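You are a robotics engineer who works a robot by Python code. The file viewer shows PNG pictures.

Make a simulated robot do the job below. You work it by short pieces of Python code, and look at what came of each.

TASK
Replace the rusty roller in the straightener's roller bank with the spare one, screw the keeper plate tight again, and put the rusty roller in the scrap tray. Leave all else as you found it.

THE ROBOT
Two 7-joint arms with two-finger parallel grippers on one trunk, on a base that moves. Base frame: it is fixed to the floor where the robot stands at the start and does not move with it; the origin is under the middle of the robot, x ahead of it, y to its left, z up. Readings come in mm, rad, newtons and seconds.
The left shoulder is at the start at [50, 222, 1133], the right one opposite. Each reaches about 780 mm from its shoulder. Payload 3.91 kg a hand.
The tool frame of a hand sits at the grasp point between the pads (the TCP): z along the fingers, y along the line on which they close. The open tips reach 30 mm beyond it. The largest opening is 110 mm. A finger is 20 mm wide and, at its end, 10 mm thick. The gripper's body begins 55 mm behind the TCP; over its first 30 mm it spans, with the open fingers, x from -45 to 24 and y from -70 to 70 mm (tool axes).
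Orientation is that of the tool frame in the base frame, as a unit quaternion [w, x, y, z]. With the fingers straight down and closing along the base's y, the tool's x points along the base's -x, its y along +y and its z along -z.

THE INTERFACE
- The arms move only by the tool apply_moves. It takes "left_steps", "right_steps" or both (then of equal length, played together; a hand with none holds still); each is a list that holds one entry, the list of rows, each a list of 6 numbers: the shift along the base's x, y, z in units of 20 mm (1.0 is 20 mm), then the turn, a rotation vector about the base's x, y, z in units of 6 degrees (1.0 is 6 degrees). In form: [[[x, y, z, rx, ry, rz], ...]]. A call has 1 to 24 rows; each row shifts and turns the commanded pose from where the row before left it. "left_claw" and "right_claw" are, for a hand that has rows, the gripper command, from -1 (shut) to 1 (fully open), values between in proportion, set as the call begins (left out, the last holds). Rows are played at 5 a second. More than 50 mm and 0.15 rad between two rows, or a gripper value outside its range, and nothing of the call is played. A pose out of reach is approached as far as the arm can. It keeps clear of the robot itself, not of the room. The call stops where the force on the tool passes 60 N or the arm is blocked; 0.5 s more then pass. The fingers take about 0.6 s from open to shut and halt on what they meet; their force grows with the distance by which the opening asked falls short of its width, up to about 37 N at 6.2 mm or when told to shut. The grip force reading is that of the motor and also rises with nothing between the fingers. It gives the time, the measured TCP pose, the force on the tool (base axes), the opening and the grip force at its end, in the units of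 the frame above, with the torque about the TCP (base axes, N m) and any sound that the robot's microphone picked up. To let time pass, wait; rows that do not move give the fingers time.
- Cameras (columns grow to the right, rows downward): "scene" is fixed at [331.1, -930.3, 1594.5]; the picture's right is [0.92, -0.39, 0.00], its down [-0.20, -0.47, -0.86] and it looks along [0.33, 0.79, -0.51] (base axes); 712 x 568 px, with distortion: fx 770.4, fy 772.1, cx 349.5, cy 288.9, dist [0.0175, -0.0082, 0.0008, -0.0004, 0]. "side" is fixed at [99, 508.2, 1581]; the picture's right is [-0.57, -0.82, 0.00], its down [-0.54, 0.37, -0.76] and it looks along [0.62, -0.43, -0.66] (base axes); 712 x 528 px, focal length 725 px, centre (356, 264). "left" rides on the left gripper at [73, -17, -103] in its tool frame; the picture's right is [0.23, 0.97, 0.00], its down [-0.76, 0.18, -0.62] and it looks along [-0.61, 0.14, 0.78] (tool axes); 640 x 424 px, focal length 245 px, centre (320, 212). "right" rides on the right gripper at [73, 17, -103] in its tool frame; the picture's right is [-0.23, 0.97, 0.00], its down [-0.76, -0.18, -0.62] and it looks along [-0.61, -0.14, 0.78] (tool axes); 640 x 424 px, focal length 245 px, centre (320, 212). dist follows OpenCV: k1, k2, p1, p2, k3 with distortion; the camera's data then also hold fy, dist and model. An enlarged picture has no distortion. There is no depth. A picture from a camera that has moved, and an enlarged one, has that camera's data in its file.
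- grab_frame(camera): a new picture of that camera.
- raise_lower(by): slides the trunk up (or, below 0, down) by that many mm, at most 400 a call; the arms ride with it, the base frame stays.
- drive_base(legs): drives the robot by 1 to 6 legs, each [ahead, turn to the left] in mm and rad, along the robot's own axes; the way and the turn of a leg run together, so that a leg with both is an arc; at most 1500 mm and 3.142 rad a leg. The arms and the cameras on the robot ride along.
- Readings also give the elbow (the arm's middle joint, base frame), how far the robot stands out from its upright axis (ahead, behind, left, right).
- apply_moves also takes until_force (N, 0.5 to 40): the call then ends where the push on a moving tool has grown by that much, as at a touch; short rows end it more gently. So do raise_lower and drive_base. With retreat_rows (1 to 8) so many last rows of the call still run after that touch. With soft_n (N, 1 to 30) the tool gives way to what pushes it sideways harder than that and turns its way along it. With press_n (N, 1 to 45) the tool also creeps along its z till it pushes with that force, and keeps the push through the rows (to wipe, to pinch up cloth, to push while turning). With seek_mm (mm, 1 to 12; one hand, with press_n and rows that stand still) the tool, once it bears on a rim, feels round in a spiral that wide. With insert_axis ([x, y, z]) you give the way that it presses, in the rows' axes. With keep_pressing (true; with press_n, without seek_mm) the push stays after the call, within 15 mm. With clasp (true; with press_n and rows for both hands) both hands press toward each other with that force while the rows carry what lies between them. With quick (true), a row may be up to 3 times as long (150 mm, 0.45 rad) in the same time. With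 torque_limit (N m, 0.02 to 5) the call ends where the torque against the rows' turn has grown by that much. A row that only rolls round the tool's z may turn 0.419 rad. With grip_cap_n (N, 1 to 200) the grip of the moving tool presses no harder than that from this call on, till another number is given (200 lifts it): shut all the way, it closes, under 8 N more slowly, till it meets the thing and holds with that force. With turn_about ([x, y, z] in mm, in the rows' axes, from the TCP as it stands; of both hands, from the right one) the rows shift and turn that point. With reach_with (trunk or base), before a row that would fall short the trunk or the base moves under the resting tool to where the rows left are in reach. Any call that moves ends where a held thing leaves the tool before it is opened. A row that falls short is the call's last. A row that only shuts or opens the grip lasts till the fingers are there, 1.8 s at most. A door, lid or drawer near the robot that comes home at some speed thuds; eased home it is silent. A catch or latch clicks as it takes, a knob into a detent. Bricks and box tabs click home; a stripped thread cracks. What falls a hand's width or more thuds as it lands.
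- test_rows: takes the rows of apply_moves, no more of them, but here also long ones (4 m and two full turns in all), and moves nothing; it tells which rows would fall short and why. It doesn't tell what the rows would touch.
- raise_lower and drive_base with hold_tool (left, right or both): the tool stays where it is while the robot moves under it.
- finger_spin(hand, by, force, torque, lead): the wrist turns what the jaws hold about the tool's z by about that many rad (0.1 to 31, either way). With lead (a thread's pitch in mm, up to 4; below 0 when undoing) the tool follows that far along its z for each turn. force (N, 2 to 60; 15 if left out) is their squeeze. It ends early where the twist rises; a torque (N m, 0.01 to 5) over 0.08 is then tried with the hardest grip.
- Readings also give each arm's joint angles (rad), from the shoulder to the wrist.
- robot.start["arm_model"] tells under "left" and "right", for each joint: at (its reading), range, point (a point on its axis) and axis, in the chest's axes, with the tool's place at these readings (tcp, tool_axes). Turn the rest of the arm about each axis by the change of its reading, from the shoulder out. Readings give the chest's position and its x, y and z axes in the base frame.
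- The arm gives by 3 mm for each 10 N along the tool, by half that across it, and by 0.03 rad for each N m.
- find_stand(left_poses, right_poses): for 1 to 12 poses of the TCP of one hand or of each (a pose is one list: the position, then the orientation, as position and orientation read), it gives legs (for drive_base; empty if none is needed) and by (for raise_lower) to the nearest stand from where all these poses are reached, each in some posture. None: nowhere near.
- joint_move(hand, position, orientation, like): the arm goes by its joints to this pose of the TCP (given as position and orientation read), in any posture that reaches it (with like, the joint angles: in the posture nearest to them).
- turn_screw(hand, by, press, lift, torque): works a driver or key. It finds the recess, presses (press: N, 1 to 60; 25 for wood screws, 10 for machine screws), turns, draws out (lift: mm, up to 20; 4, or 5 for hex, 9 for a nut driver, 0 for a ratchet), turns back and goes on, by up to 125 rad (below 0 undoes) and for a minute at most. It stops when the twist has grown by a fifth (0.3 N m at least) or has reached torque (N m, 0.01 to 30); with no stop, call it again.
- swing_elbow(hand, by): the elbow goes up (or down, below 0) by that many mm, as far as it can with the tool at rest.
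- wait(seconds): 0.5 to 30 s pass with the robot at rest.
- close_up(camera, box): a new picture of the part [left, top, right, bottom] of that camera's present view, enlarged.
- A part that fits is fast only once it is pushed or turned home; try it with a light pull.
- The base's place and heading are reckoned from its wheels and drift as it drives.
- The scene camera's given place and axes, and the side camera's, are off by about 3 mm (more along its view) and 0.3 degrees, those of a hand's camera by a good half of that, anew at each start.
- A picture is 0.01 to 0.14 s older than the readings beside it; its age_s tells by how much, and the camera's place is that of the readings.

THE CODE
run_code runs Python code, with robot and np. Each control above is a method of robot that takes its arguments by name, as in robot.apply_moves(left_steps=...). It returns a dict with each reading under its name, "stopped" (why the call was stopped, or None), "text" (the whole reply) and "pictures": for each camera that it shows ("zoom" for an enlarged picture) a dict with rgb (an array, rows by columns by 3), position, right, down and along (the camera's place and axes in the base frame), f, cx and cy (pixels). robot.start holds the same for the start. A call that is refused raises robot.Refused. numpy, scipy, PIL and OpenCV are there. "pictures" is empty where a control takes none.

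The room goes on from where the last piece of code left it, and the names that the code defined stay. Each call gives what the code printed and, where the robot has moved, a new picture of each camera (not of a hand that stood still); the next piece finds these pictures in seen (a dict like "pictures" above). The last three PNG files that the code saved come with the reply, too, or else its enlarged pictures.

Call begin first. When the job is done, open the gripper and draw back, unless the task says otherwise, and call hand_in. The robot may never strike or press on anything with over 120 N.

Request:
begin()

```text
The code runs in /workdir/runs/start0.
time_s: 0.0
left_position: [287.5, 351.2, 1100.4]
left_orientation: [0.001, -0.001, 1.0, 0.0]
left_ft_force: [-1.0, 0.0, -0.5]
left_ft_torque: [-0.02, 0.01, 0.0]
left_width: 109.9
left_grasp_force: 0.1
left_joint angles: [0.272, 2.059, 0.061, 2.157, 2.157, -1.585, 0.539]
left_elbow: [30.6, 484.0, 1276.0]
right_position: [428.8, -11.4, 1114.9]
right_orientation: [0.0, -0.001, 1.0, 0.001]
right_ft_force: [0.5, 0.5, -0.5]
right_ft_torque: [-0.01, 0.0, 0.01]
right_width: 109.9
right_grasp_force: 0.1
right_joint angles: [1.904, 0.236, -1.44, 1.445, -1.267, 1.81, -1.873]
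right_elbow: [327.6, -271.5, 1231.3]
trunk travel left (down, up): [-375.0, 107.0]
robot x, y, heading: [-0.0, -1.9, -0.004]
stands out: [473.0, 293.0, 558.0, 334.0]
chest position: [-0.1, -0.4, 1132.8]
chest axes: [[1.0, 0.0, 0.0], [0.0, 1.0, 0.0], [0.0, 0.0, 1.0]]
at 0 s; pictures: scene, right, left, side
```

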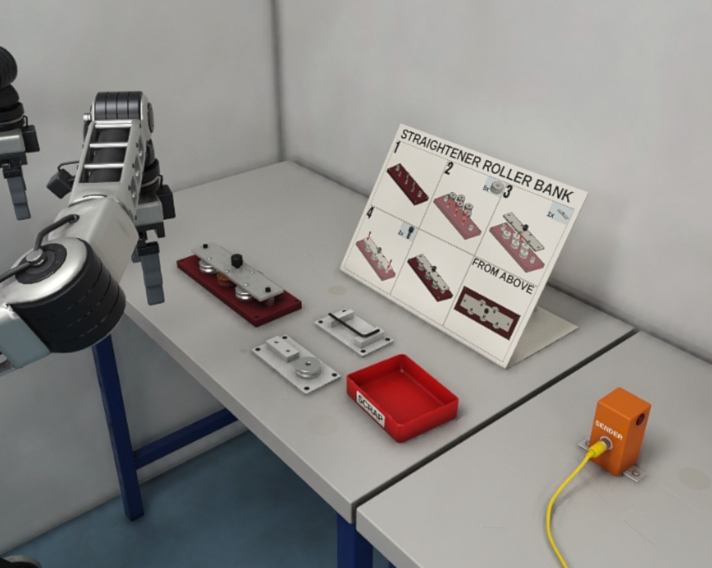

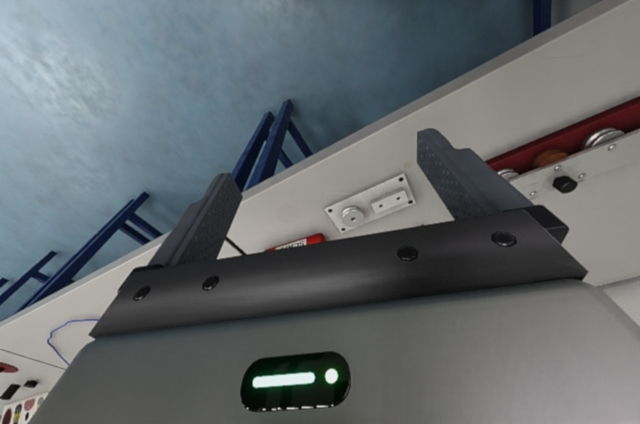

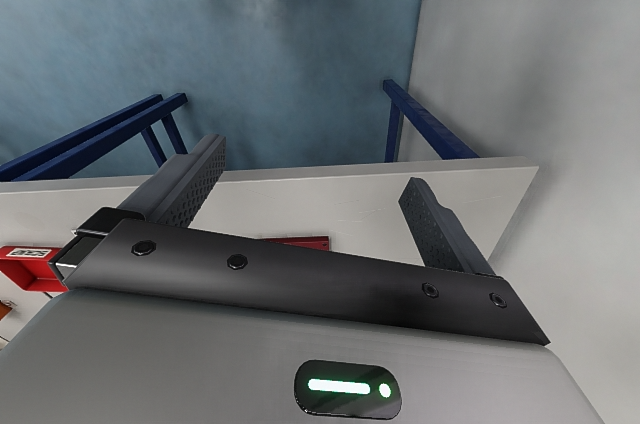

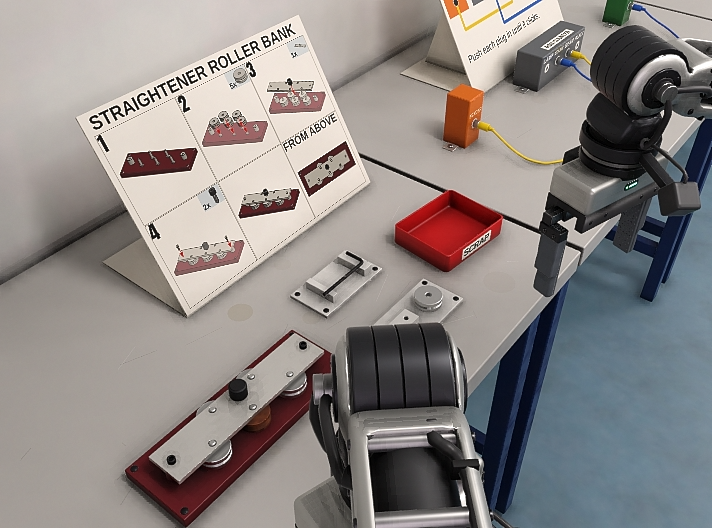

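```python
from PIL import Image
import json
print(robot.start.keys())
def cu(cam, box, name):
    r = robot.close_up(camera=cam, box=box)
    p = r['pictures']['zoom']
    Image.fromarray(p['rgb']).save(name)
    return p
p1=cu('side',[70,10,380,320],'a.png')
p2=cu('side',[115,320,345,528],'b.png')
p3=cu('side',[280,220,480,340],'c.png')
print({k:(v if k!='rgb' else v.shape) for k,v in p1.items()})
print(robot.start['arm_model'])
```

```text
dict_keys(['stopped', 'text', 'time_s', 'left_position', 'left_orientation', 'left_ft_force', 'left_ft_torque', 'left_width', 'left_grasp_force', 'left_joint angles', 'left_elbow', 'right_position', 'right_orientation', 'right_ft_force', 'right_ft_torque', 'right_width', 'right_grasp_force', 'right_joint angles', 'right_elbow', 'trunk travel left (down, up)', 'robot x, y, heading', 'stands out', 'chest position', 'chest axes', 'pictures', 'arm_model'])
{'position': array([  99. ,  508.2, 1581. ]), 'right': array([-0.5718, -0.8204,  0.    ]), 'down': array([-0.5377,  0.3748, -0.7552]), 'along': array([ 0.6196, -0.4318, -0.6555]), 'f': 1235.4, 'cx': 579.1, 'cy': 432.6, 'age_s': 0.045, 'rgb': (528, 712, 3)}
{'left': {'at': [0.27192, 2.05984, 0.06056, 2.15705, 2.1567, -1.58546, 0.53913], 'range': [[-1.15192, 2.96706], [-0.40143, 2.56563], [-2.56563, 2.56563], [0.03491, 2.51327], [-2.86234, 2.86234], [-2.00713, 2.00713], [-3.00197, 3.00197]], 'point': [[50.0, 157.8, 0.0], [50.0, 222.2, 0.0], [38.7, 301.1, 40.4], [31.4, 484.4, 141.0], [118.9, 451.6, 153.6], [287.1, 351.3, 156.7], [287.2, 351.3, 101.7]], 'axis': [[0.0, -1.0, 0.0], [0.9633, 0.0, 0.2685], [0.1261, -0.8828, -0.4525], [0.2949, 0.4689, -0.8326], [-0.8588, 0.5121, -0.0158], [-0.5122, -0.8589, -0.001], [-0.0014, -0.0003, 1.0]], 'slides': [False, False, False, False, False, False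, False], 'tcp': [287.4, 351.4, -33.3], 'tool_axes': [[-1.0, -0.0014, -0.0014], [-0.0014, 1.0, 0.0003], [0.0014, 0.0003, -1.0]]}, 'right': {'at': [1.90485, 0.2351, -1.44007, 1.44461, -1.26624, 1.80956, -1.87291], 'range': [[-1.15192, 2.96706], [-0.40143, 2.56563], [-2.56563, 2.56563], [0.03491, 2.51327], [-2.86234, 2.86234], [-2.00713, 2.00713], [-3.00197, 3.00197]], 'point': [[50.0, -157.8, 0.0], [50.0, -222.2, 0.0], [132.0, -243.0, 28.5], [326.9, -272.3, 98.9], [371.4, -193.9, 126.6], [428.1, -12.3, 173.0], [428.1, -12.2, 118.0]], 'axis': [[0.0, -1.0, 0.0], [0.3278, 0.0, -0.9447], [0.9188, -0.2329, 0.3188], [-0.3537, -0.1267, 0.9267], [0.2896, 0.9272, 0.2374], [-0.9545, 0.2982, 0.0], [0.0002, 0.0008, -1.0]], 'slides': [False, False, False, False, False, False, False], 'tcp': [428.2, -12.1, -17.0], 'tool_axes': [[-1.0, 0.0007, -0.0002], [0.0007, 1.0, 0.0008], [0.0002, 0.0008, -1.0]]}}
at 0 s; pictures: a.png, b.png, c.png
```

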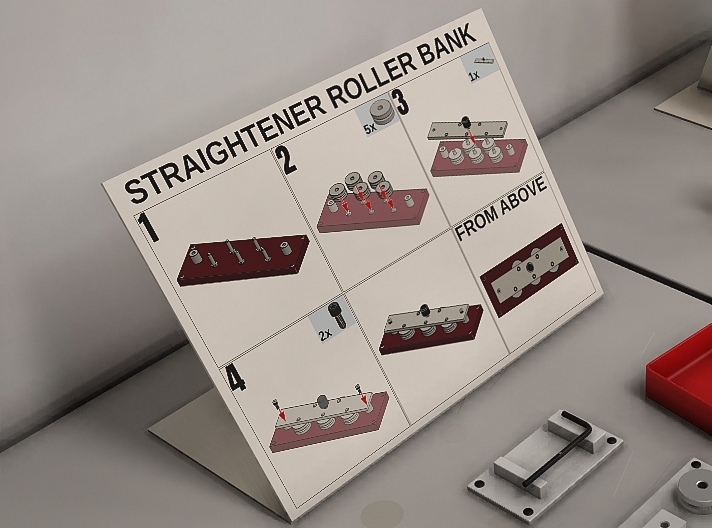

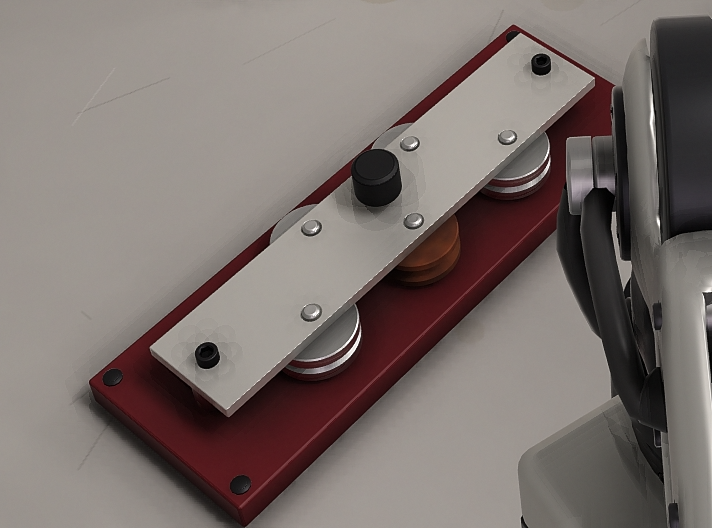

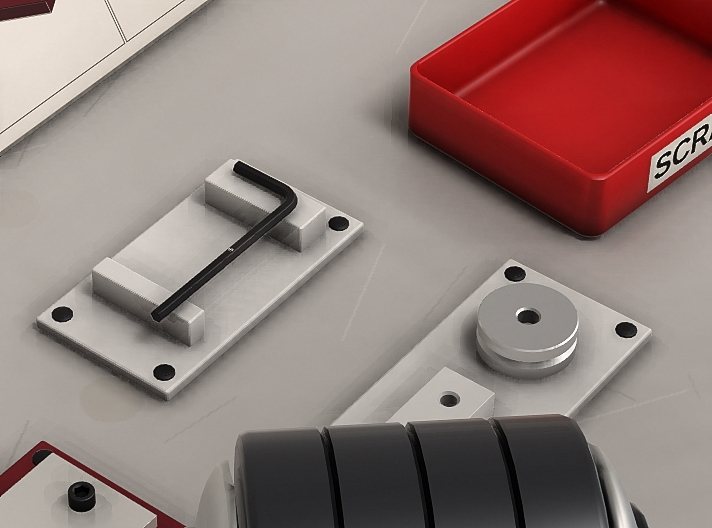

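```python
p1=cu('scene',[165,225,315,345],'a.png')
p2=cu('scene',[240,295,400,405],'b.png')
p3=cu('scene',[335,115,595,375],'c.png')
for k,p in robot.start['pictures'].items(): print(k,{k:(v if k!='rgb' else v.shape) for k,v in p.items()})
```

```text
scene {'position': array([ 331.1, -930.3, 1594.5]), 'right': array([ 0.9221, -0.3869,  0.    ]), 'down': array([-0.1982, -0.4724, -0.8588]), 'along': array([ 0.3323,  0.7919, -0.5123]), 'f': 770.4, 'cx': 349.5, 'cy': 288.9, 'fy': 772.1, 'dist': array([ 0.0175, -0.0082,  0.0008, -0.0004,  0.    ]), 'model': 'radial', 'age_s': 0.031, 'rgb': (568, 712, 3)}
right {'position': array([ 353.6,    5.7, 1217.6]), 'right': array([2.257e-01, 9.742e-01, 8.000e-04]), 'down': array([ 0.7618, -0.1771,  0.6231]), 'along': array([ 0.6072, -0.1401, -0.782 ]), 'f': 244.8, 'cx': 320.0, 'cy': 212.0, 'age_s': 0.043, 'rgb': (424, 640, 3)}
left {'position': array([ 214.6,  332.9, 1203.2]), 'right': array([-2.282e-01,  9.736e-01,  8.000e-04]), 'down': array([0.7605, 0.1777, 0.6247]), 'along': array([ 0.608 ,  0.1431, -0.7809]), 'f': 244.8, 'cx': 320.0, 'cy': 212.0, 'age_s': 0.046, 'rgb': (424, 640, 3)}
side {'position': array([  99. ,  508.2, 1581. ]), 'right': array([-0.5718, -0.8204,  0.    ]), 'down': array([-0.5377,  0.3748, -0.7552]), 'along': array([ 0.6196, -0.4318, -0.6555]), 'f': 725.3, 'cx': 356.0, 'cy': 264.0, 'age_s': 0.045, 'rgb': (528, 712, 3)}
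at 0 s; pictures: a.png, b.png, c.png
```

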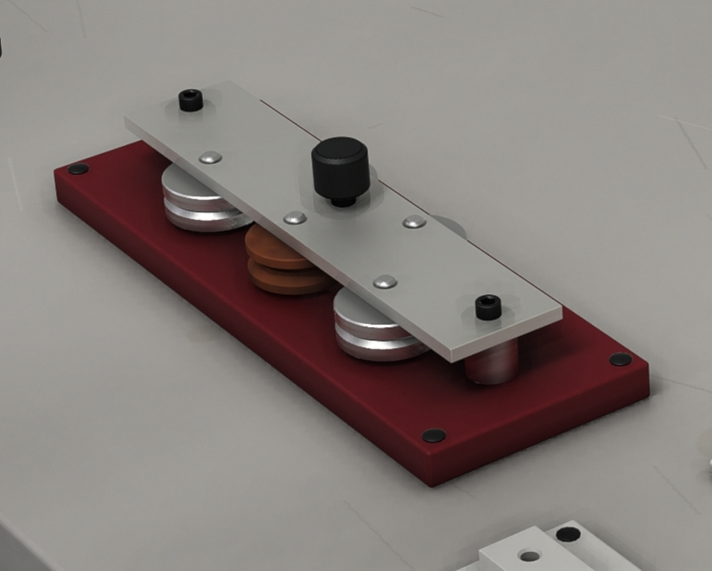

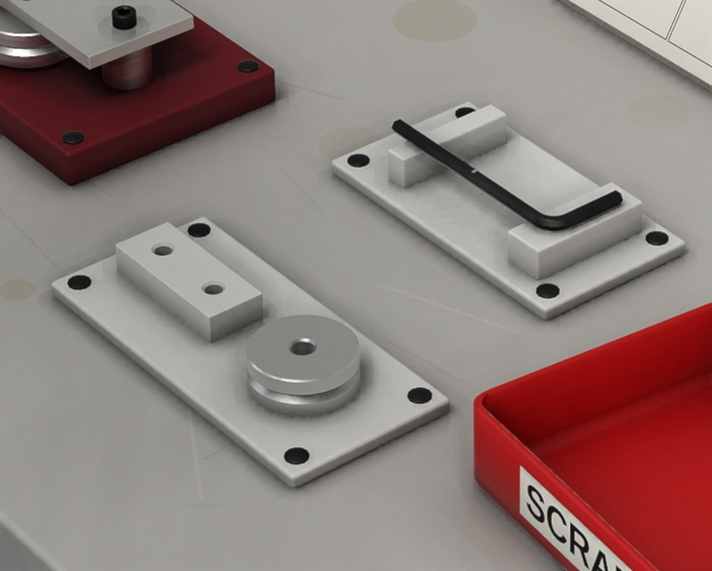

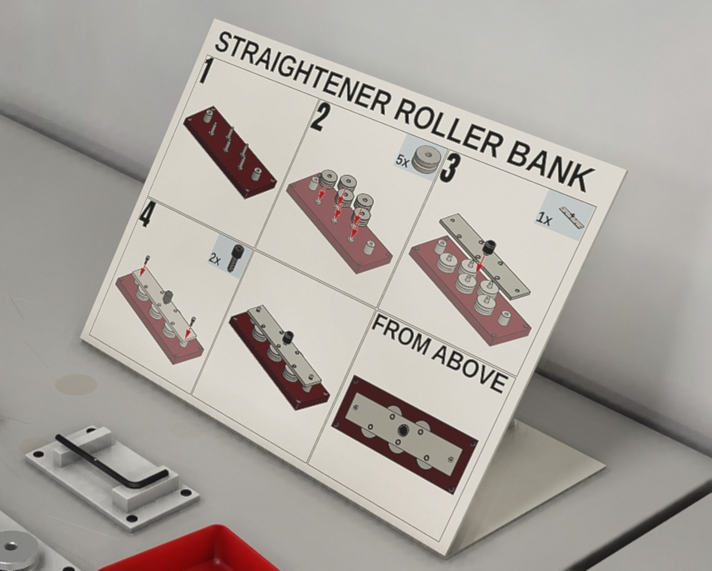

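```python
from scipy.spatial.transform import Rotation as Rot
import cv2
def ray(p,u,v):
    if 'dist' in p and p.get('dist') is not None:
        K=np.array([[p['f'],0,p['cx']],[0,p.get('fy',p['f']),p['cy']],[0,0,1.]])
        x,y=cv2.undistortPoints(np.array([[[u,v]]],float),K,np.array(p['dist'],float))[0,0]
    else:
        x=(u-p['cx'])/p['f']; y=(v-p['cy'])/p.get('fy',p['f'])
    d=np.array(p['along'])+x*np.array(p['right'])+y*np.array(p['down'])
    return np.array(p['position'],float), d/np.linalg.norm(d)
def tri(*obs):
    A=np.zeros((3,3));b=np.zeros(3);rs=[]
    for p,u,v in obs:
        o,d=ray(p,u,v);M=np.eye(3)-np.outer(d,d);A+=M;b+=M@o;rs.append((o,M))
    X=np.linalg.solve(A,b)
    return X,[round(float(np.linalg.norm(M@(X-o))),2) for o,M in rs]
def onz(p,u,v,z):
    o,d=ray(p,u,v);return o+d*(z-o[2])/d[2]
def proj(p,X):
    D=np.array(X)-p['position'];zc=D@p['along']
    return np.array([p['cx']+p['f']*(D@p['right'])/zc,p['cy']+p.get('fy',p['f'])*(D@p['down'])/zc])
np.set_printoptions(precision=2,suppress=True,linewidth=160)
scA,scB=p1,p2
sdA=robot.close_up(camera='side',box=[115,320,345,528])['pictures']['zoom']
sdB=robot.close_up(camera='side',box=[280,220,480,340])['pictures']['zoom']
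F={}
for n,a,b in [('screwL',(190,95),(207,350)),('screwR',(488,301),(541,59)),('knob',(340,148),(376,163)),
  ('pinL',(210,156),(311,311)),('pinM',(294,216),(414,219)),('pinR',(385,281),(507,135)),('pinBR',(414,221),(410,142)),
  ('boltFL',(78,169),(240,484)),('boltBR',(621,359),(512,37)),('plFL',(125,119),(228,411)),('plFR',(451,351),(594,79)),('plBR',(562,306),(521,34))]:
    X,e=tri((scA,*a),(sdA,*b));F[n]=X;print(n,X,e)
for n,a,b in [('spare',(303,346),(528,316)),('park2',(212,289),(450,399)),('keytip',(397,124),(157,317)),('keyshort',(619,197),(237,167)),('keybend',(553,223),(291,198)),
  ('kb1',(358,160),(164,372)),('kb2',(547,291),(339,223)),('kb3',(464,113),(62,314)),('sb1',(296,455),(626,329)),('sb2',(420,395),(515,273))]:
    X,e=tri((scB,*a),(sdB,*b));F[n]=X;print(n,X,e)
S0=robot.start['pictures']
for n,a,b in [('tr1',(347,377),(451,256)),('tr2',(402,354),(395,225)),('tr3',(459,399),(451,189)),('tr4',(398,427),(503,218)),('signTL',(401,124),(77,119)),('signTR',(589,192),(299,15)),('signBL',(341,269),(187,317)),('signBR',(505,367),(370,183))]:
    X,e=tri((S0['scene'],*a),(S0['side'],*b));F[n]=X;print(n,X,e)
```

```text
screwL [590.11 410.47 899.2 ] [2.51, 2.51]
screwR [652.22 203.27 900.01] [2.27, 2.27]
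knob [626.01 307.75 917.86] [2.11, 2.11]
pinL [586.27 363.76 894.61] [2.17, 2.17]
pinM [604.37 302.08 895.2 ] [2.22, 2.22]
pinR [623.24 240.69 894.96] [2.35, 2.35]
pinBR [646.53 281.2  894.69] [2.24, 2.24]
boltFL [542.92 421.99 868.55] [2.4, 2.4]
boltBR [699.9  193.61 868.84] [2.27, 2.27]
plFL [563.06 414.53 891.33] [2.2, 2.2]
plFR [631.78 185.4  892.88] [1.94, 1.94]
plBR [679.12 199.46 893.27] [1.7, 1.7]
spare [651.27  -2.42 875.3 ] [1.61, 1.61]
park2 [635.06  48.82 871.1 ] [2.02, 2.02]
keytip [734.58 119.12 875.81] [1.58, 1.58]
keyshort [793.42  40.57 875.09] [1.62, 1.62]
keybend [763.35  33.71 875.56] [1.69, 1.69]
kb1 [720.65 125.11 859.38] [2.03, 2.03]
kb2 [753.37  15.62 859.47] [1.95, 1.95]
kb3 [772.1  140.92 859.43] [2.21, 2.21]
sb1 [634.36 -41.   860.1 ] [1.87, 1.87]
sb2 [686.39 -25.55 859.79] [1.79, 1.79]
tr1 [687.38 -73.41 887.88] [1.04, 1.04]
tr2 [791.89 -50.2  887.51] [2.74, 2.74]
tr3 [ 816.79 -184.2   888.56] [1.48, 1.48]
tr4 [ 711.11 -201.9   886.2 ] [2.19, 2.19]
signTL [ 967.33  332.66 1116.68] [1.54, 1.54]
signTR [1088.55  -69.97 1118.75] [0.45, 0.45]
signBL [826.1  290.49 855.14] [1.19, 1.19]
signBR [ 944.27 -110.99  858.17] [0.58, 0.58]
at 0 s; pictures: 008_zoom.png, 009_zoom.png
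```

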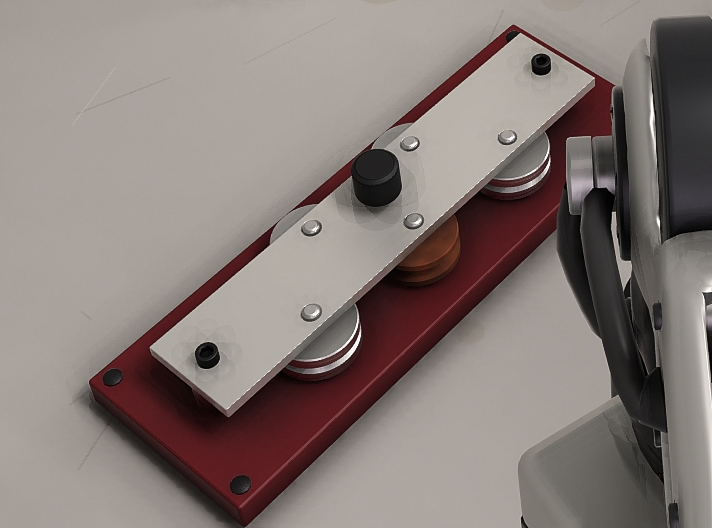

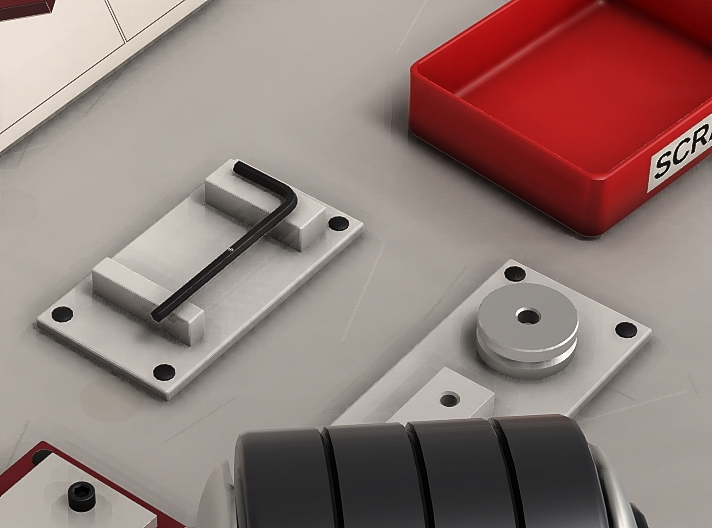

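```python
th=np.arctan2(F['screwR'][0]-F['screwL'][0],F['screwL'][1]-F['screwR'][1]);print(np.degrees(th))
N=np.array([np.cos(th),np.sin(th),0]);U=np.array([-np.sin(th),np.cos(th),0]);Z=np.array([0,0,1.])
def nu(X): return np.array([X@N,X@U,X[2]])
for k,v in F.items(): print(k,nu(v))
for uv in [(355,505),(125,318),(288,161),(635,331)]:
    print(uv,nu(onz(S0['scene'],*uv,853)))
for uv in [(578,256),(480,365)]:
    print(uv,nu(onz(S0['side'],*uv,853)))
def q2R(q): return Rot.from_quat([q[1],q[2],q[3],q[0]]).as_matrix()
def R2q(R):
    q=Rot.from_matrix(R).as_quat();return [float(q[3]),float(q[0]),float(q[1]),float(q[2])]
def Rdown(yaw):
    return Rot.from_rotvec([0,0,yaw]).as_matrix()@np.diag([-1.,1,-1])
def pose(P,R): return [float(x) for x in P]+R2q(R)
L=[pose(F['screwL']+[0,0,25],Rdown(th)),pose(F['screwL']+[0,0,120],Rdown(th)),pose(F['screwR']+[0,0,25],Rdown(th)),pose(F['screwR']+[0,0,120],Rdown(th)),pose(F['spare']+[0,0,20],Rdown(th)),pose(F['park2']+[0,0,25],Rdown(th))]
Rr=[pose((F['keytip']+F['keybend'])/2+[0,0,20],Rdown(th+np.pi/2)),pose([752,-127,900],Rdown(th))]
r=robot.find_stand(left_poses=L,right_poses=Rr);print(r['text'])
```

```text
16.687437427985518
screwL [683.13 223.73 899.2 ]
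screwR [683.13   7.43 900.01]
knob [688.02 115.03 917.86]
pinL [666.03 180.09 894.61]
pinM [665.66 115.81 895.2 ]
pinR [666.1   51.59 894.96]
pinBR [700.05  83.71 894.69]
boltFL [641.23 248.32 868.55]
boltBR [726.02 -15.52 868.84]
plFL [658.38 235.39 891.33]
plFR [658.41  -3.82 892.88]
plBR [707.79  -3.95 893.27]
spare [ 623.15 -189.33  875.3 ]
park2 [ 622.33 -135.59  871.1 ]
keytip [737.85 -96.83 875.81]
keyshort [ 771.65 -188.97  875.09]
keybend [ 740.88 -186.91  875.56]
kb1 [726.22 -87.1  859.38]
kb2 [ 726.13 -201.37  859.47]
kb3 [780.05 -86.73 859.43]
sb1 [ 595.87 -221.43  860.1 ]
sb2 [ 650.15 -221.57  859.79]
tr1 [ 637.35 -267.7   887.88]
tr2 [ 744.12 -275.48  887.51]
tr3 [ 729.5  -410.98  888.56]
tr4 [ 623.19 -397.6   886.2 ]
signTL [1022.11   40.88 1116.68]
signTR [1022.61 -379.6  1118.75]
signBL [874.72  41.04 855.14]
signBR [ 872.63 -377.46  858.17]
(355, 505) [ 503.78 -445.91  853.  ]
(125, 318) [470.61 148.19 853.  ]
(288, 161) [1128.    575.35  853.  ]
(635, 331) [1129.41 -446.74  853.  ]
(578, 256) [ 504.27 -427.46  853.  ]
(480, 365) [ 507.65 -141.06  853.  ]
legs: [[0.0, 0.244], [309.2, 0.0], [0.0, -0.244]]
by: 0.0
at 0 s; pictures: scene, side
```

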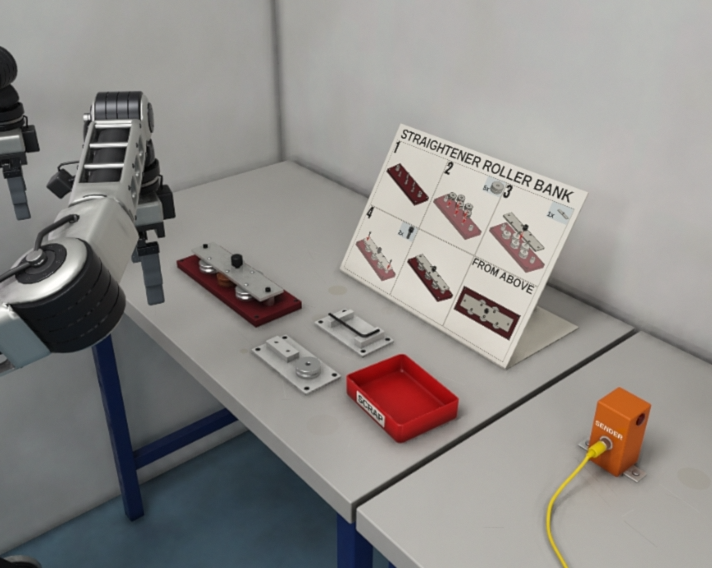

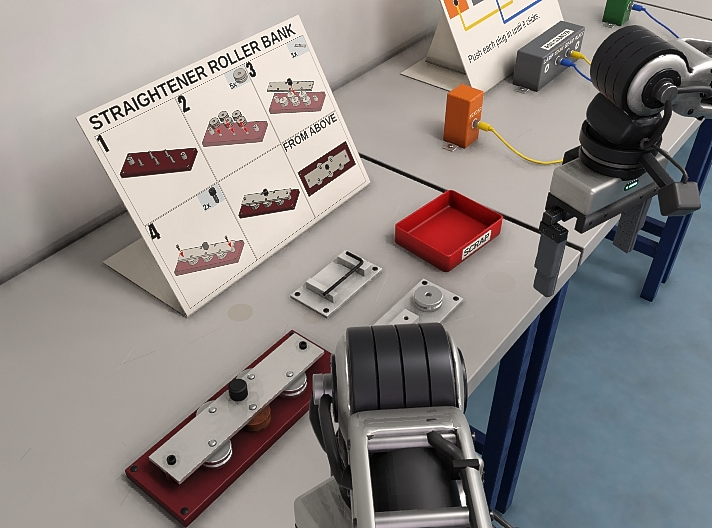

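```python
r=robot.drive_base(legs=[[0,-0.25],[155,0],[0,0.545],[107,0]]);print(r['text'])
```

```text
time_s: 5.0
left_position: [418.3, 415.8, 1100.0]
left_orientation: [0.001, -0.153, 0.988, 0.0]
left_ft_force: [-0.1, -0.5, -0.6]
left_ft_torque: [0.01, -0.01, 0.01]
left_width: 109.9
left_grasp_force: 0.0
left_joint angles: [0.269, 2.061, 0.063, 2.155, 2.157, -1.587, 0.539]
left_elbow: [134.6, 465.0, 1271.8]
right_position: [661.4, 112.2, 1116.4]
right_orientation: [0.0, -0.153, 0.988, 0.001]
right_ft_force: [-0.2, 0.0, 0.1]
right_ft_torque: [0.01, 0.01, 0.0]
right_width: 109.9
right_grasp_force: 0.0
right_joint angles: [1.904, 0.236, -1.44, 1.445, -1.267, 1.81, -1.873]
right_elbow: [641.6, -166.2, 1232.1]
trunk travel left (down, up): [-375.0, 107.0]
robot x, y, heading: [250.5, -3.6, 0.308]
stands out: [473.0, 293.0, 558.0, 334.0]
chest position: [249.2, -5.1, 1133.3]
chest axes: [[0.9531, 0.3025, 0.0003], [-0.3025, 0.9531, 0.0001], [-0.0002, -0.0001, 1.0]]
at 5 s; pictures: scene, right, left, side
```

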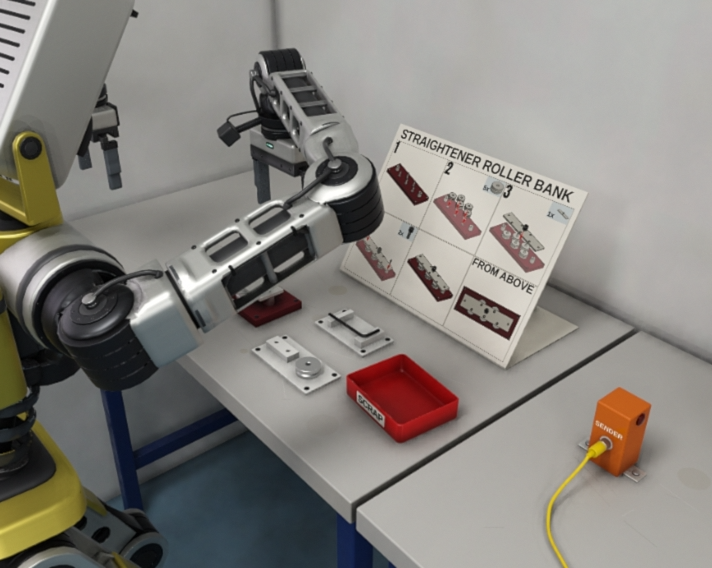

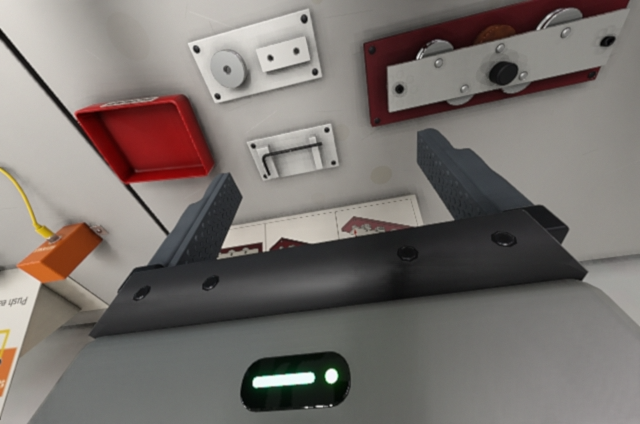

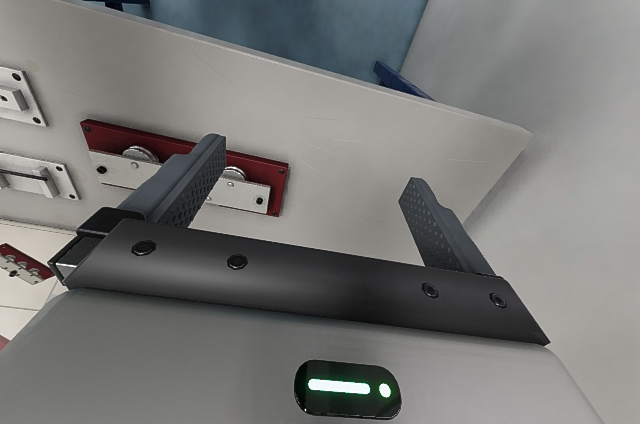

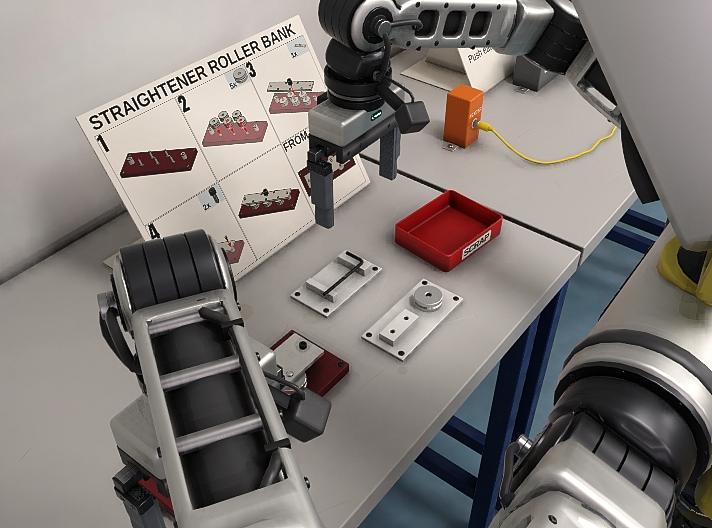

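```python
ST=dict(r)
def upd(r):
    for k,v in r.items():
        if k not in('pictures',): ST[k]=v
    return r
def P_(h): return np.array(ST[h+'_position'],float)
def R_(h): return q2R(ST[h+'_orientation'])
def W(n,u,z): return n*N+u*U+z*Z
def brief(r,hs=('left','right')):
    s='t=%.1f stopped=%s'%(r['time_s'],r['stopped'])
    for h in hs:
        if h+'_position' in r:
            s+='\n %s nu=%s F=%s T=%s w=%.1f g=%.1f q=%s'%(h,nu(np.array(r[h+'_position'])),nu(np.array(r[h+'_ft_force'])),nu(np.array(r[h+'_ft_torque'])),r[h+'_width'],r[h+'_grasp_force'],np.array(r[h+'_joint angles']))
    known=('time_s','left_','right_','trunk travel','robot x','stands out','chest ','at ')
    for l in r['text'].split('\n'):
        if not l.startswith(known): s+='\n >> '+l
    print(s)
def mkrows(P0,R0,P1,R1,step=25,astep=0.1,nmin=1):
    d=np.array(P1)-P0;rv=Rot.from_matrix(R1@R0.T).as_rotvec()
    n=int(max(nmin,np.ceil(np.linalg.norm(d)/step),np.ceil(np.linalg.norm(rv)/astep)))
    return [[float(x) for x in list(d/n/20)+list(np.degrees(rv)/n/6)] for _ in range(n)]
def go(h,P=None,R=None,claw=None,step=25,astep=0.1,nmin=1,quiet=False,hold=0,**kw):
    P=P_(h) if P is None else P;R=R_(h) if R is None else R
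    rows=mkrows(P_(h),R_(h),P,R,step,astep,nmin)+[[0.]*6]*hold
    for i in range(0,len(rows),24):
        a={h+'_steps':[rows[i:i+24]]}
        if claw is not None:a[h+'_claw']=claw
        r=upd(robot.apply_moves(**a,**kw))
        if r['stopped']:break
    if not quiet or r['stopped']:
        brief(r,(h,));print('  err',nu(P_(h)-P),np.degrees(Rot.from_matrix(R_(h)@R.T).as_rotvec()))
    return r
def rel(h,d,rv=(0,0,0),n=1,claw=None,hold=0,quiet=False,**kw):
    rows=[[float(x) for x in list(np.array(d,float)/n/20)+list(np.degrees(np.array(rv,float))/n/6)]]*n+[[0.]*6]*hold
    a={h+'_steps':[rows]}
    if claw is not None:a[h+'_claw']=claw
    r=upd(robot.apply_moves(**a,**kw))
    if not quiet: brief(r,(h,))
    return r
def cl(w): return float(np.clip(w/55-1,-1,1))
AM=robot.start['arm_model']
def fk(h,q,full=False):
    m=AM[h];Rm=np.eye(3);t=np.zeros(3);pts=[];axs=[]
    for i in range(7):
        a=np.array(m['axis'][i]);a=a/np.linalg.norm(a);p=np.array(m['point'][i])
        pts.append(Rm@p+t);axs.append(Rm@a)
        Ri=Rot.from_rotvec(a*(q[i]-m['at'][i])).as_matrix()
        t=Rm@(p-Ri@p)+t;Rm=Rm@Ri
    C=np.array(ST['chest axes']).T;c=np.array(ST['chest position'])
    P=C@(Rm@np.array(m['tcp'])+t)+c;R=C@Rm@np.array(m['tool_axes']).T
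    if full:return P,R,[C@p+c for p in pts],[C@a for a in axs]
    return P,R
from scipy.optimize import least_squares
def ik(h,P,R,q0,w=0.5):
    lo,hi=np.array(AM[h]['range']).T
    def f(q):
        p,r=fk(h,q);return np.r_[p-P,200*Rot.from_matrix(r@R.T).as_rotvec(),w*(q-q0)]
    s=least_squares(f,np.clip(q0,lo+.02,hi-.02),bounds=(lo+.01,hi-.01),max_nfev=60)
    return s.x,np.linalg.norm(s.fun[:6])
for h in('left','right'): print(fk(h,ST[h+'_joint angles'])[0],P_(h))
def Rt(x,z):
    x=np.array(x,float);z=np.array(z,float);z/=np.linalg.norm(z);x=x-z*(x@z);x/=np.linalg.norm(x);return np.array([x,np.cross(z,x),z]).T
def iks(h,P,R,n=12):
    lo,hi=np.array(AM[h]['range']).T;rng=np.random.default_rng(0);out=[]
    for i in range(n):
        q0=np.array(ST[h+'_joint angles']) if i==0 else rng.uniform(lo,hi)*0.7
        q,e=ik(h,P,R,q0)
        if e<2: out.append((min((q-lo).min(),(hi-q).min()),q,nu(fk(h,q,True)[2][3])))
    for o in out: print('   m=%.2f'%o[0],o[1],o[2])
print('R pick x=+U');iks('right',W(738,-135,897),Rt(U,-Z),6)
print('R pick x=-U');iks('right',W(738,-135,897),Rt(-U,-Z),6)
print('L screwL');iks('left',W(683,224,990),Rt(-N,-Z),6)
print('L screwR');iks('left',W(683,7,990),Rt(-N,-Z),6)
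```

```text
[ 416.92  417.1  1100.45] [ 418.3  415.8 1100. ]
[ 661.28  112.57 1116.16] [ 661.4  112.2 1116.4]
R pick x=+U
   m=0.56 [ 1.54  0.34 -1.68  1.37 -1.57  1.45 -0.52] [ 579.16 -373.3  1122.92]
   m=0.01 [ 0.98  0.14 -0.79  1.37 -2.35  2.   -0.74] [ 545.93 -322.5   980.79]
   m=0.01 [ 0.98  0.14 -0.79  1.37  0.79 -2.    2.4 ] [ 545.91 -322.32  980.73]
   m=0.01 [ 0.98  0.14 -0.79  1.37  0.79 -2.    2.4 ] [ 545.89 -322.25  980.69]
R pick x=-U
   m=0.01 [ 2.05  0.03 -2.56  1.37 -0.7   0.89  2.35] [ 562.54 -289.95 1256.  ]
   m=0.08 [ 1.05  0.2  -0.91  1.37 -2.22  1.93  2.46] [ 553.44 -338.45  997.92]
   m=0.01 [ 0.98  0.14 -0.79  1.37 -2.35  2.    2.4 ] [ 545.92 -322.67  980.81]
L screwL
   m=0.10 [-0.68  2.47  0.42  1.73  2.23 -1.08  0.47] [ 445.18  328.21 1306.19]
   m=0.01 [ 2.33 -0.39  2.48  1.73 -2.28 -1.04 -0.82] [ 498.52   47.74 1315.15]
   m=0.01 [ 2.33 -0.39  2.48  1.73 -2.28 -1.04 -0.82] [ 498.52   47.74 1315.14]
L screwR
at 5 s; pictures: none, as the robot has not moved
```

```python
r=go('right',W(735,-135,1000),Rt(U,-Z),claw=cl(60))
def snap(cam,box=None,name=None):
    if box is None: p=robot.grab_frame(camera=cam)['pictures'][cam]
    else: p=robot.close_up(camera=cam,box=[int(round(b)) for b in box])['pictures']['zoom']
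    if name: Image.fromarray(p['rgb']).save(name)
    return p
def look(cam,X,half=50,name=None):
    p=snap(cam);c=proj(p,X);H,Wd=p['rgb'].shape[:2];hh=half*H/Wd
    c[0]=np.clip(c[0],half,Wd-half);c[1]=np.clip(c[1],hh,H-hh)
    return snap(cam,[c[0]-half,c[1]-hh,c[0]+half,c[1]+hh],name)
kA=look('right',W(750,-145,875),80,'a.png')
```

```text
t=8.6 stopped=None
 right nu=[ 736.29 -135.53  998.1 ] F=[ 0.48 -0.14  0.6 ] T=[ 0.03 -0.02  0.  ] w=59.8 g=0.0 q=[ 1.81  0.33 -1.75  1.38 -1.32  1.52 -0.53]
 >> right joints allow a turn about the tool's z of: [3.84, -2.443]
  err [ 1.29 -0.53 -1.9 ] [-0.28  0.21 -0.11]
at 9 s; pictures: scene, right, side, a.png
```

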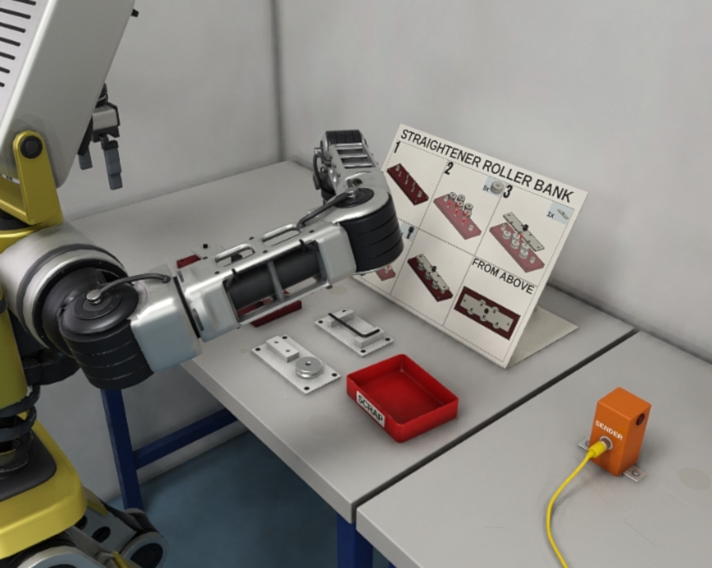

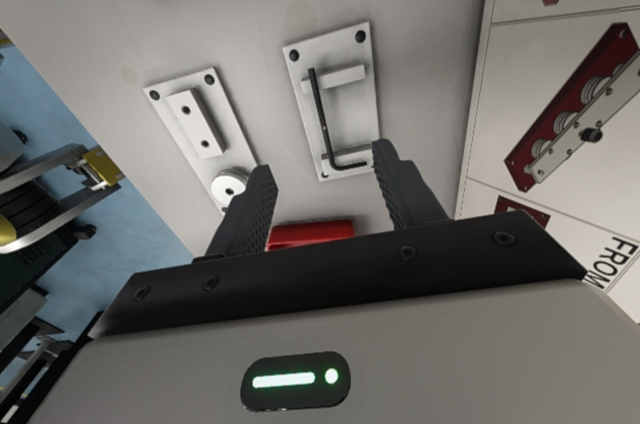

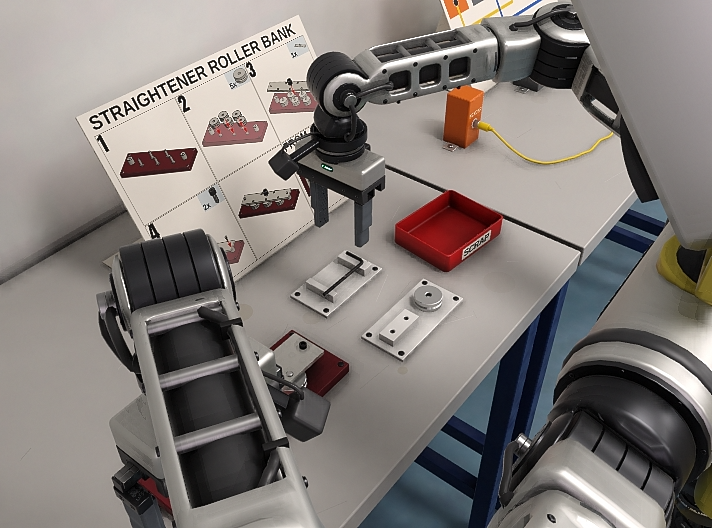

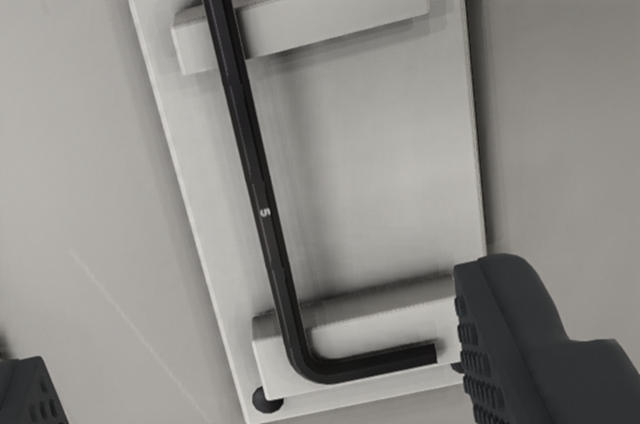

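```python
p=seen['right']
for n,uv in [('kb1',(294,55)),('kb3',(360,36)),('kb2',(325,177)),('sbA',(155,95)),('sbB',(209,79))]:
    X=onz(p,*uv,859.5);print(n,nu(X),nu(F[n]) if n in F else '')
print(nu(onz(p,230,190,875.3)),nu(F['spare']))
k1=snap('right',[270,10,390,90],'a.png')
k2=snap('right',[290,120,400,193],'b.png')
k3=snap('side',[265,100,405,260],'c.png')
```

```text
kb1 [725.71 -82.22 859.5 ] [726.22 -87.1  859.38]
kb3 [780.81 -82.03 859.5 ] [780.05 -86.73 859.43]
kb2 [ 725.41 -202.15  859.5 ] [ 726.13 -201.37  859.47]
sbA [593.02 -82.69 859.5 ] 
sbB [647.71 -82.17 859.5 ] 
[ 621.88 -185.23  875.3 ] [ 623.15 -189.33  875.3 ]
at 9 s; pictures: a.png, b.png, c.png
```

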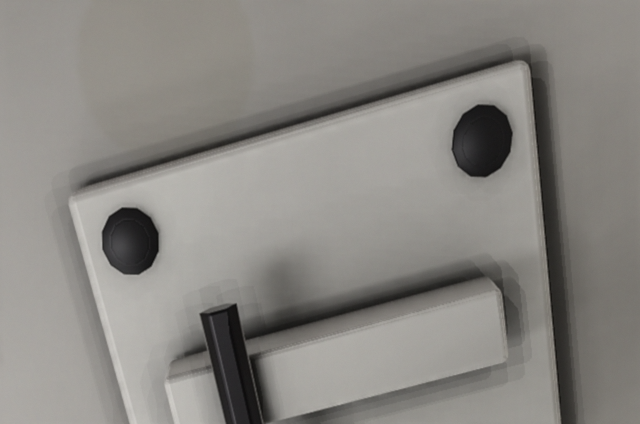

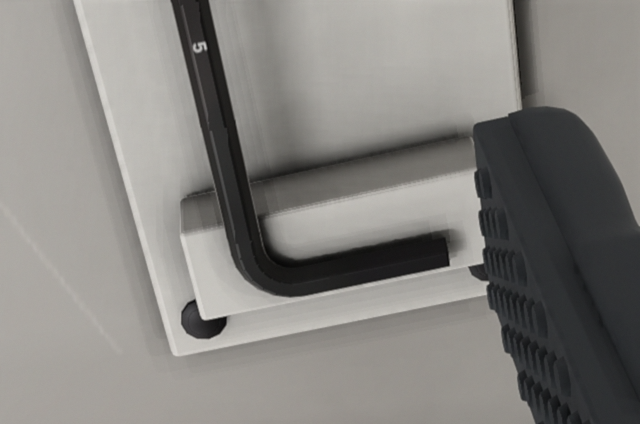

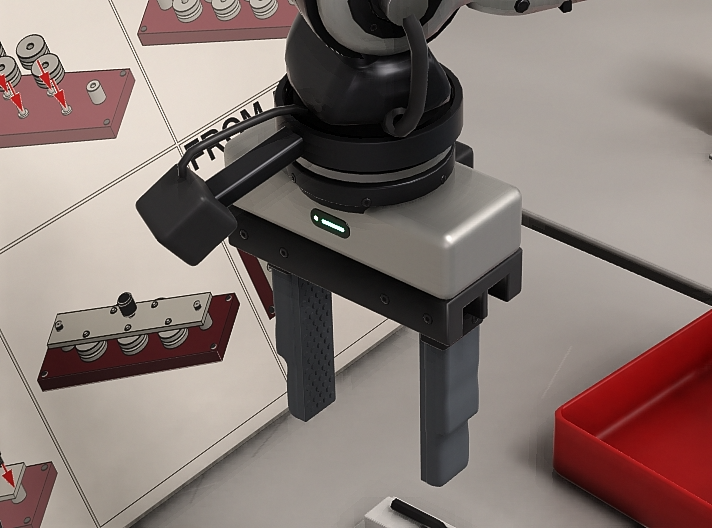

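```python
from scipy import ndimage as ndi
G={'kb1':W(725.7,-83,859.5),'kb3':W(780.5,-83,859.5),'sbA':W(593,-83,859.5),'sbB':W(647.7,-83,859.5),'sb1':W(594,-218,859.5),'sb2':W(648,-218,859.5)}
def blob(p,X,dia=9.5,thr=None,maxoff=7):
    g=p['rgb'].astype(float).mean(2);c=proj(p,X)
    dist=(X-p['position'])@p['along'];s=p['f']/dist
    if thr is None: thr=0.5*(np.percentile(g,70)+np.percentile(g,0.5))*0.85
    m=ndi.binary_fill_holes(ndi.gaussian_filter(g,1)<thr);lab,n=ndi.label(m);best=None
    for i in range(1,n+1):
        ys,xs=np.nonzero(lab==i);A=len(xs)/s**2
        if not(0.45*np.pi/4*dia**2<A<1.9*np.pi/4*dia**2):continue
        if xs.min()==0 or ys.min()==0 or xs.max()==g.shape[1]-1 or ys.max()==g.shape[0]-1:continue
        ev=np.linalg.eigvalsh(np.cov(xs,ys));fill=len(xs)/(4*np.pi*np.sqrt(ev.prod()))
        if fill<0.985:continue
        cc=np.array([xs.mean()+.5,ys.mean()+.5]);d=np.linalg.norm(cc-c)/s
        if d<maxoff and(best is None or d<best[0]):best=(d,cc)
    return None if best is None else best[1]
def zoomat(cam,p0,X,half=54):
    c=proj(p0,X);H,Wd=p0['rgb'].shape[:2];hh=half*H/Wd
    if (X-p0['position'])@p0['along']<20 or not(10<c[0]<Wd-10 and 10<c[1]<H-10):return None
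    c[0]=np.clip(c[0],half,Wd-half);c[1]=np.clip(c[1],hh,H-hh)
    return snap(cam,[c[0]-half,c[1]-hh,c[0]+half,c[1]+hh])
OBS=[];VI=[0]
def gather(h,names):
    p0=snap(h);got=[];VI[0]+=1
    for n in names:
        if proj(p0,G[n])[1]>250: continue
        p=zoomat(h,p0,G[n])
        if p is None:continue
        c=blob(p,G[n])
        if c is not None:
            OBS.append((h,VI[0],n,{k:v for k,v in p.items() if k!='rgb'},c));got.append((n,nu(onz(p,*c,G[n][2]))[:2].round(1).tolist()))
    print(got)
def Rz(a): return Rot.from_rotvec([0,0,np.radians(a)]).as_matrix()
names=list(G)
gather('right',names)
for (n,u,z,yaw) in [(700,-150,960,0),(690,-170,1000,45),(690,-150,970,90),(680,-130,1020,90),(690,-100,980,130),(700,-170,990,-45),(690,-150,980,-90),(690,-120,990,-130)]:
    r=go('right',W(n,u,z),Rz(yaw)@Rt(U,-Z),claw=1,quiet=True,astep=0.14)
    print(nu(P_('right')),np.array(ST['right_joint angles']))
    gather('right',names)
```

```text
[('kb1', [725.9, -82.6]), ('kb3', [781.2, -82.5]), ('sbA', [592.6, -82.8]), ('sbB', [647.9, -82.7])]
[ 698.76 -147.88  959.3 ] [ 1.77  0.44 -1.79  1.62 -1.39  1.43 -0.41]
[('kb1', [728.3, -80.8]), ('sbA', [593.7, -81.0]), ('sbB', [649.6, -80.9]), ('sb1', [594.1, -219.5]), ('sb2', [649.9, -219.4])]
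[ 688.92 -171.65 1002.3 ] [ 1.81  0.53 -1.69  1.68 -1.37  1.55 -1.21]
[('kb1', [725.7, -79.9]), ('kb3', [781.3, -79.7]), ('sb1', [592.4, -218.2]), ('sb2', [648.0, -218.1])]
[ 691.92 -150.52  969.2 ] [ 1.71  0.46 -1.67  1.64 -1.45  1.53 -1.95]
[('kb1', [724.1, -81.1]), ('kb3', [779.5, -81.1]), ('sbB', [646.0, -81.2]), ('sb2', [646.2, -219.1])]
[ 680.7  -128.06 1023.1 ] [ 1.8   0.41 -1.62  1.64 -1.37  1.6  -1.91]
[('kb1', [723.4, -81.9]), ('kb3', [778.5, -81.8]), ('sbB', [645.5, -82.0]), ('sb1', [590.3, -219.7]), ('sb2', [645.7, -219.5])]
[ 690.08 -101.64  976.6 ] [ 1.69  0.32 -1.62  1.55 -1.46  1.56 -2.6 ]
[('kb1', [723.2, -84.4]), ('kb3', [778.4, -84.3]), ('sbB', [645.4, -84.5])]
[ 698.   -168.53  989.9 ] [ 1.84  0.49 -1.78  1.63 -1.33  1.48  0.34]
[('kb1', [727.7, -81.3]), ('sbA', [593.5, -81.9]), ('sbB', [649.1, -81.6]), ('sb1', [594.1, -220.1]), ('sb2', [649.8, -220.0])]
[ 689.99 -150.68  980.4 ] [ 1.87  0.44 -1.85  1.65 -1.31  1.41  1.16]
[('kb1', [727.6, -85.1]), ('kb3', [783.0, -85.1]), ('sbA', [594.7, -85.2]), ('sbB', [649.8, -85.2]), ('sb1', [594.3, -222.4]), ('sb2', [649.6, -222.5])]
[ 691.3  -119.85  990.4 ] [ 1.93  0.34 -1.9   1.59 -1.23  1.38  1.87]
[('kb1', [726.6, -85.9]), ('kb3', [782.3, -86.1]), ('sbA', [592.3, -85.7]), ('sbB', [648.1, -85.8])]
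at 24 s; pictures: scene, right, side, 080_zoom.png, 081_zoom.png, 082_zoom.png
```

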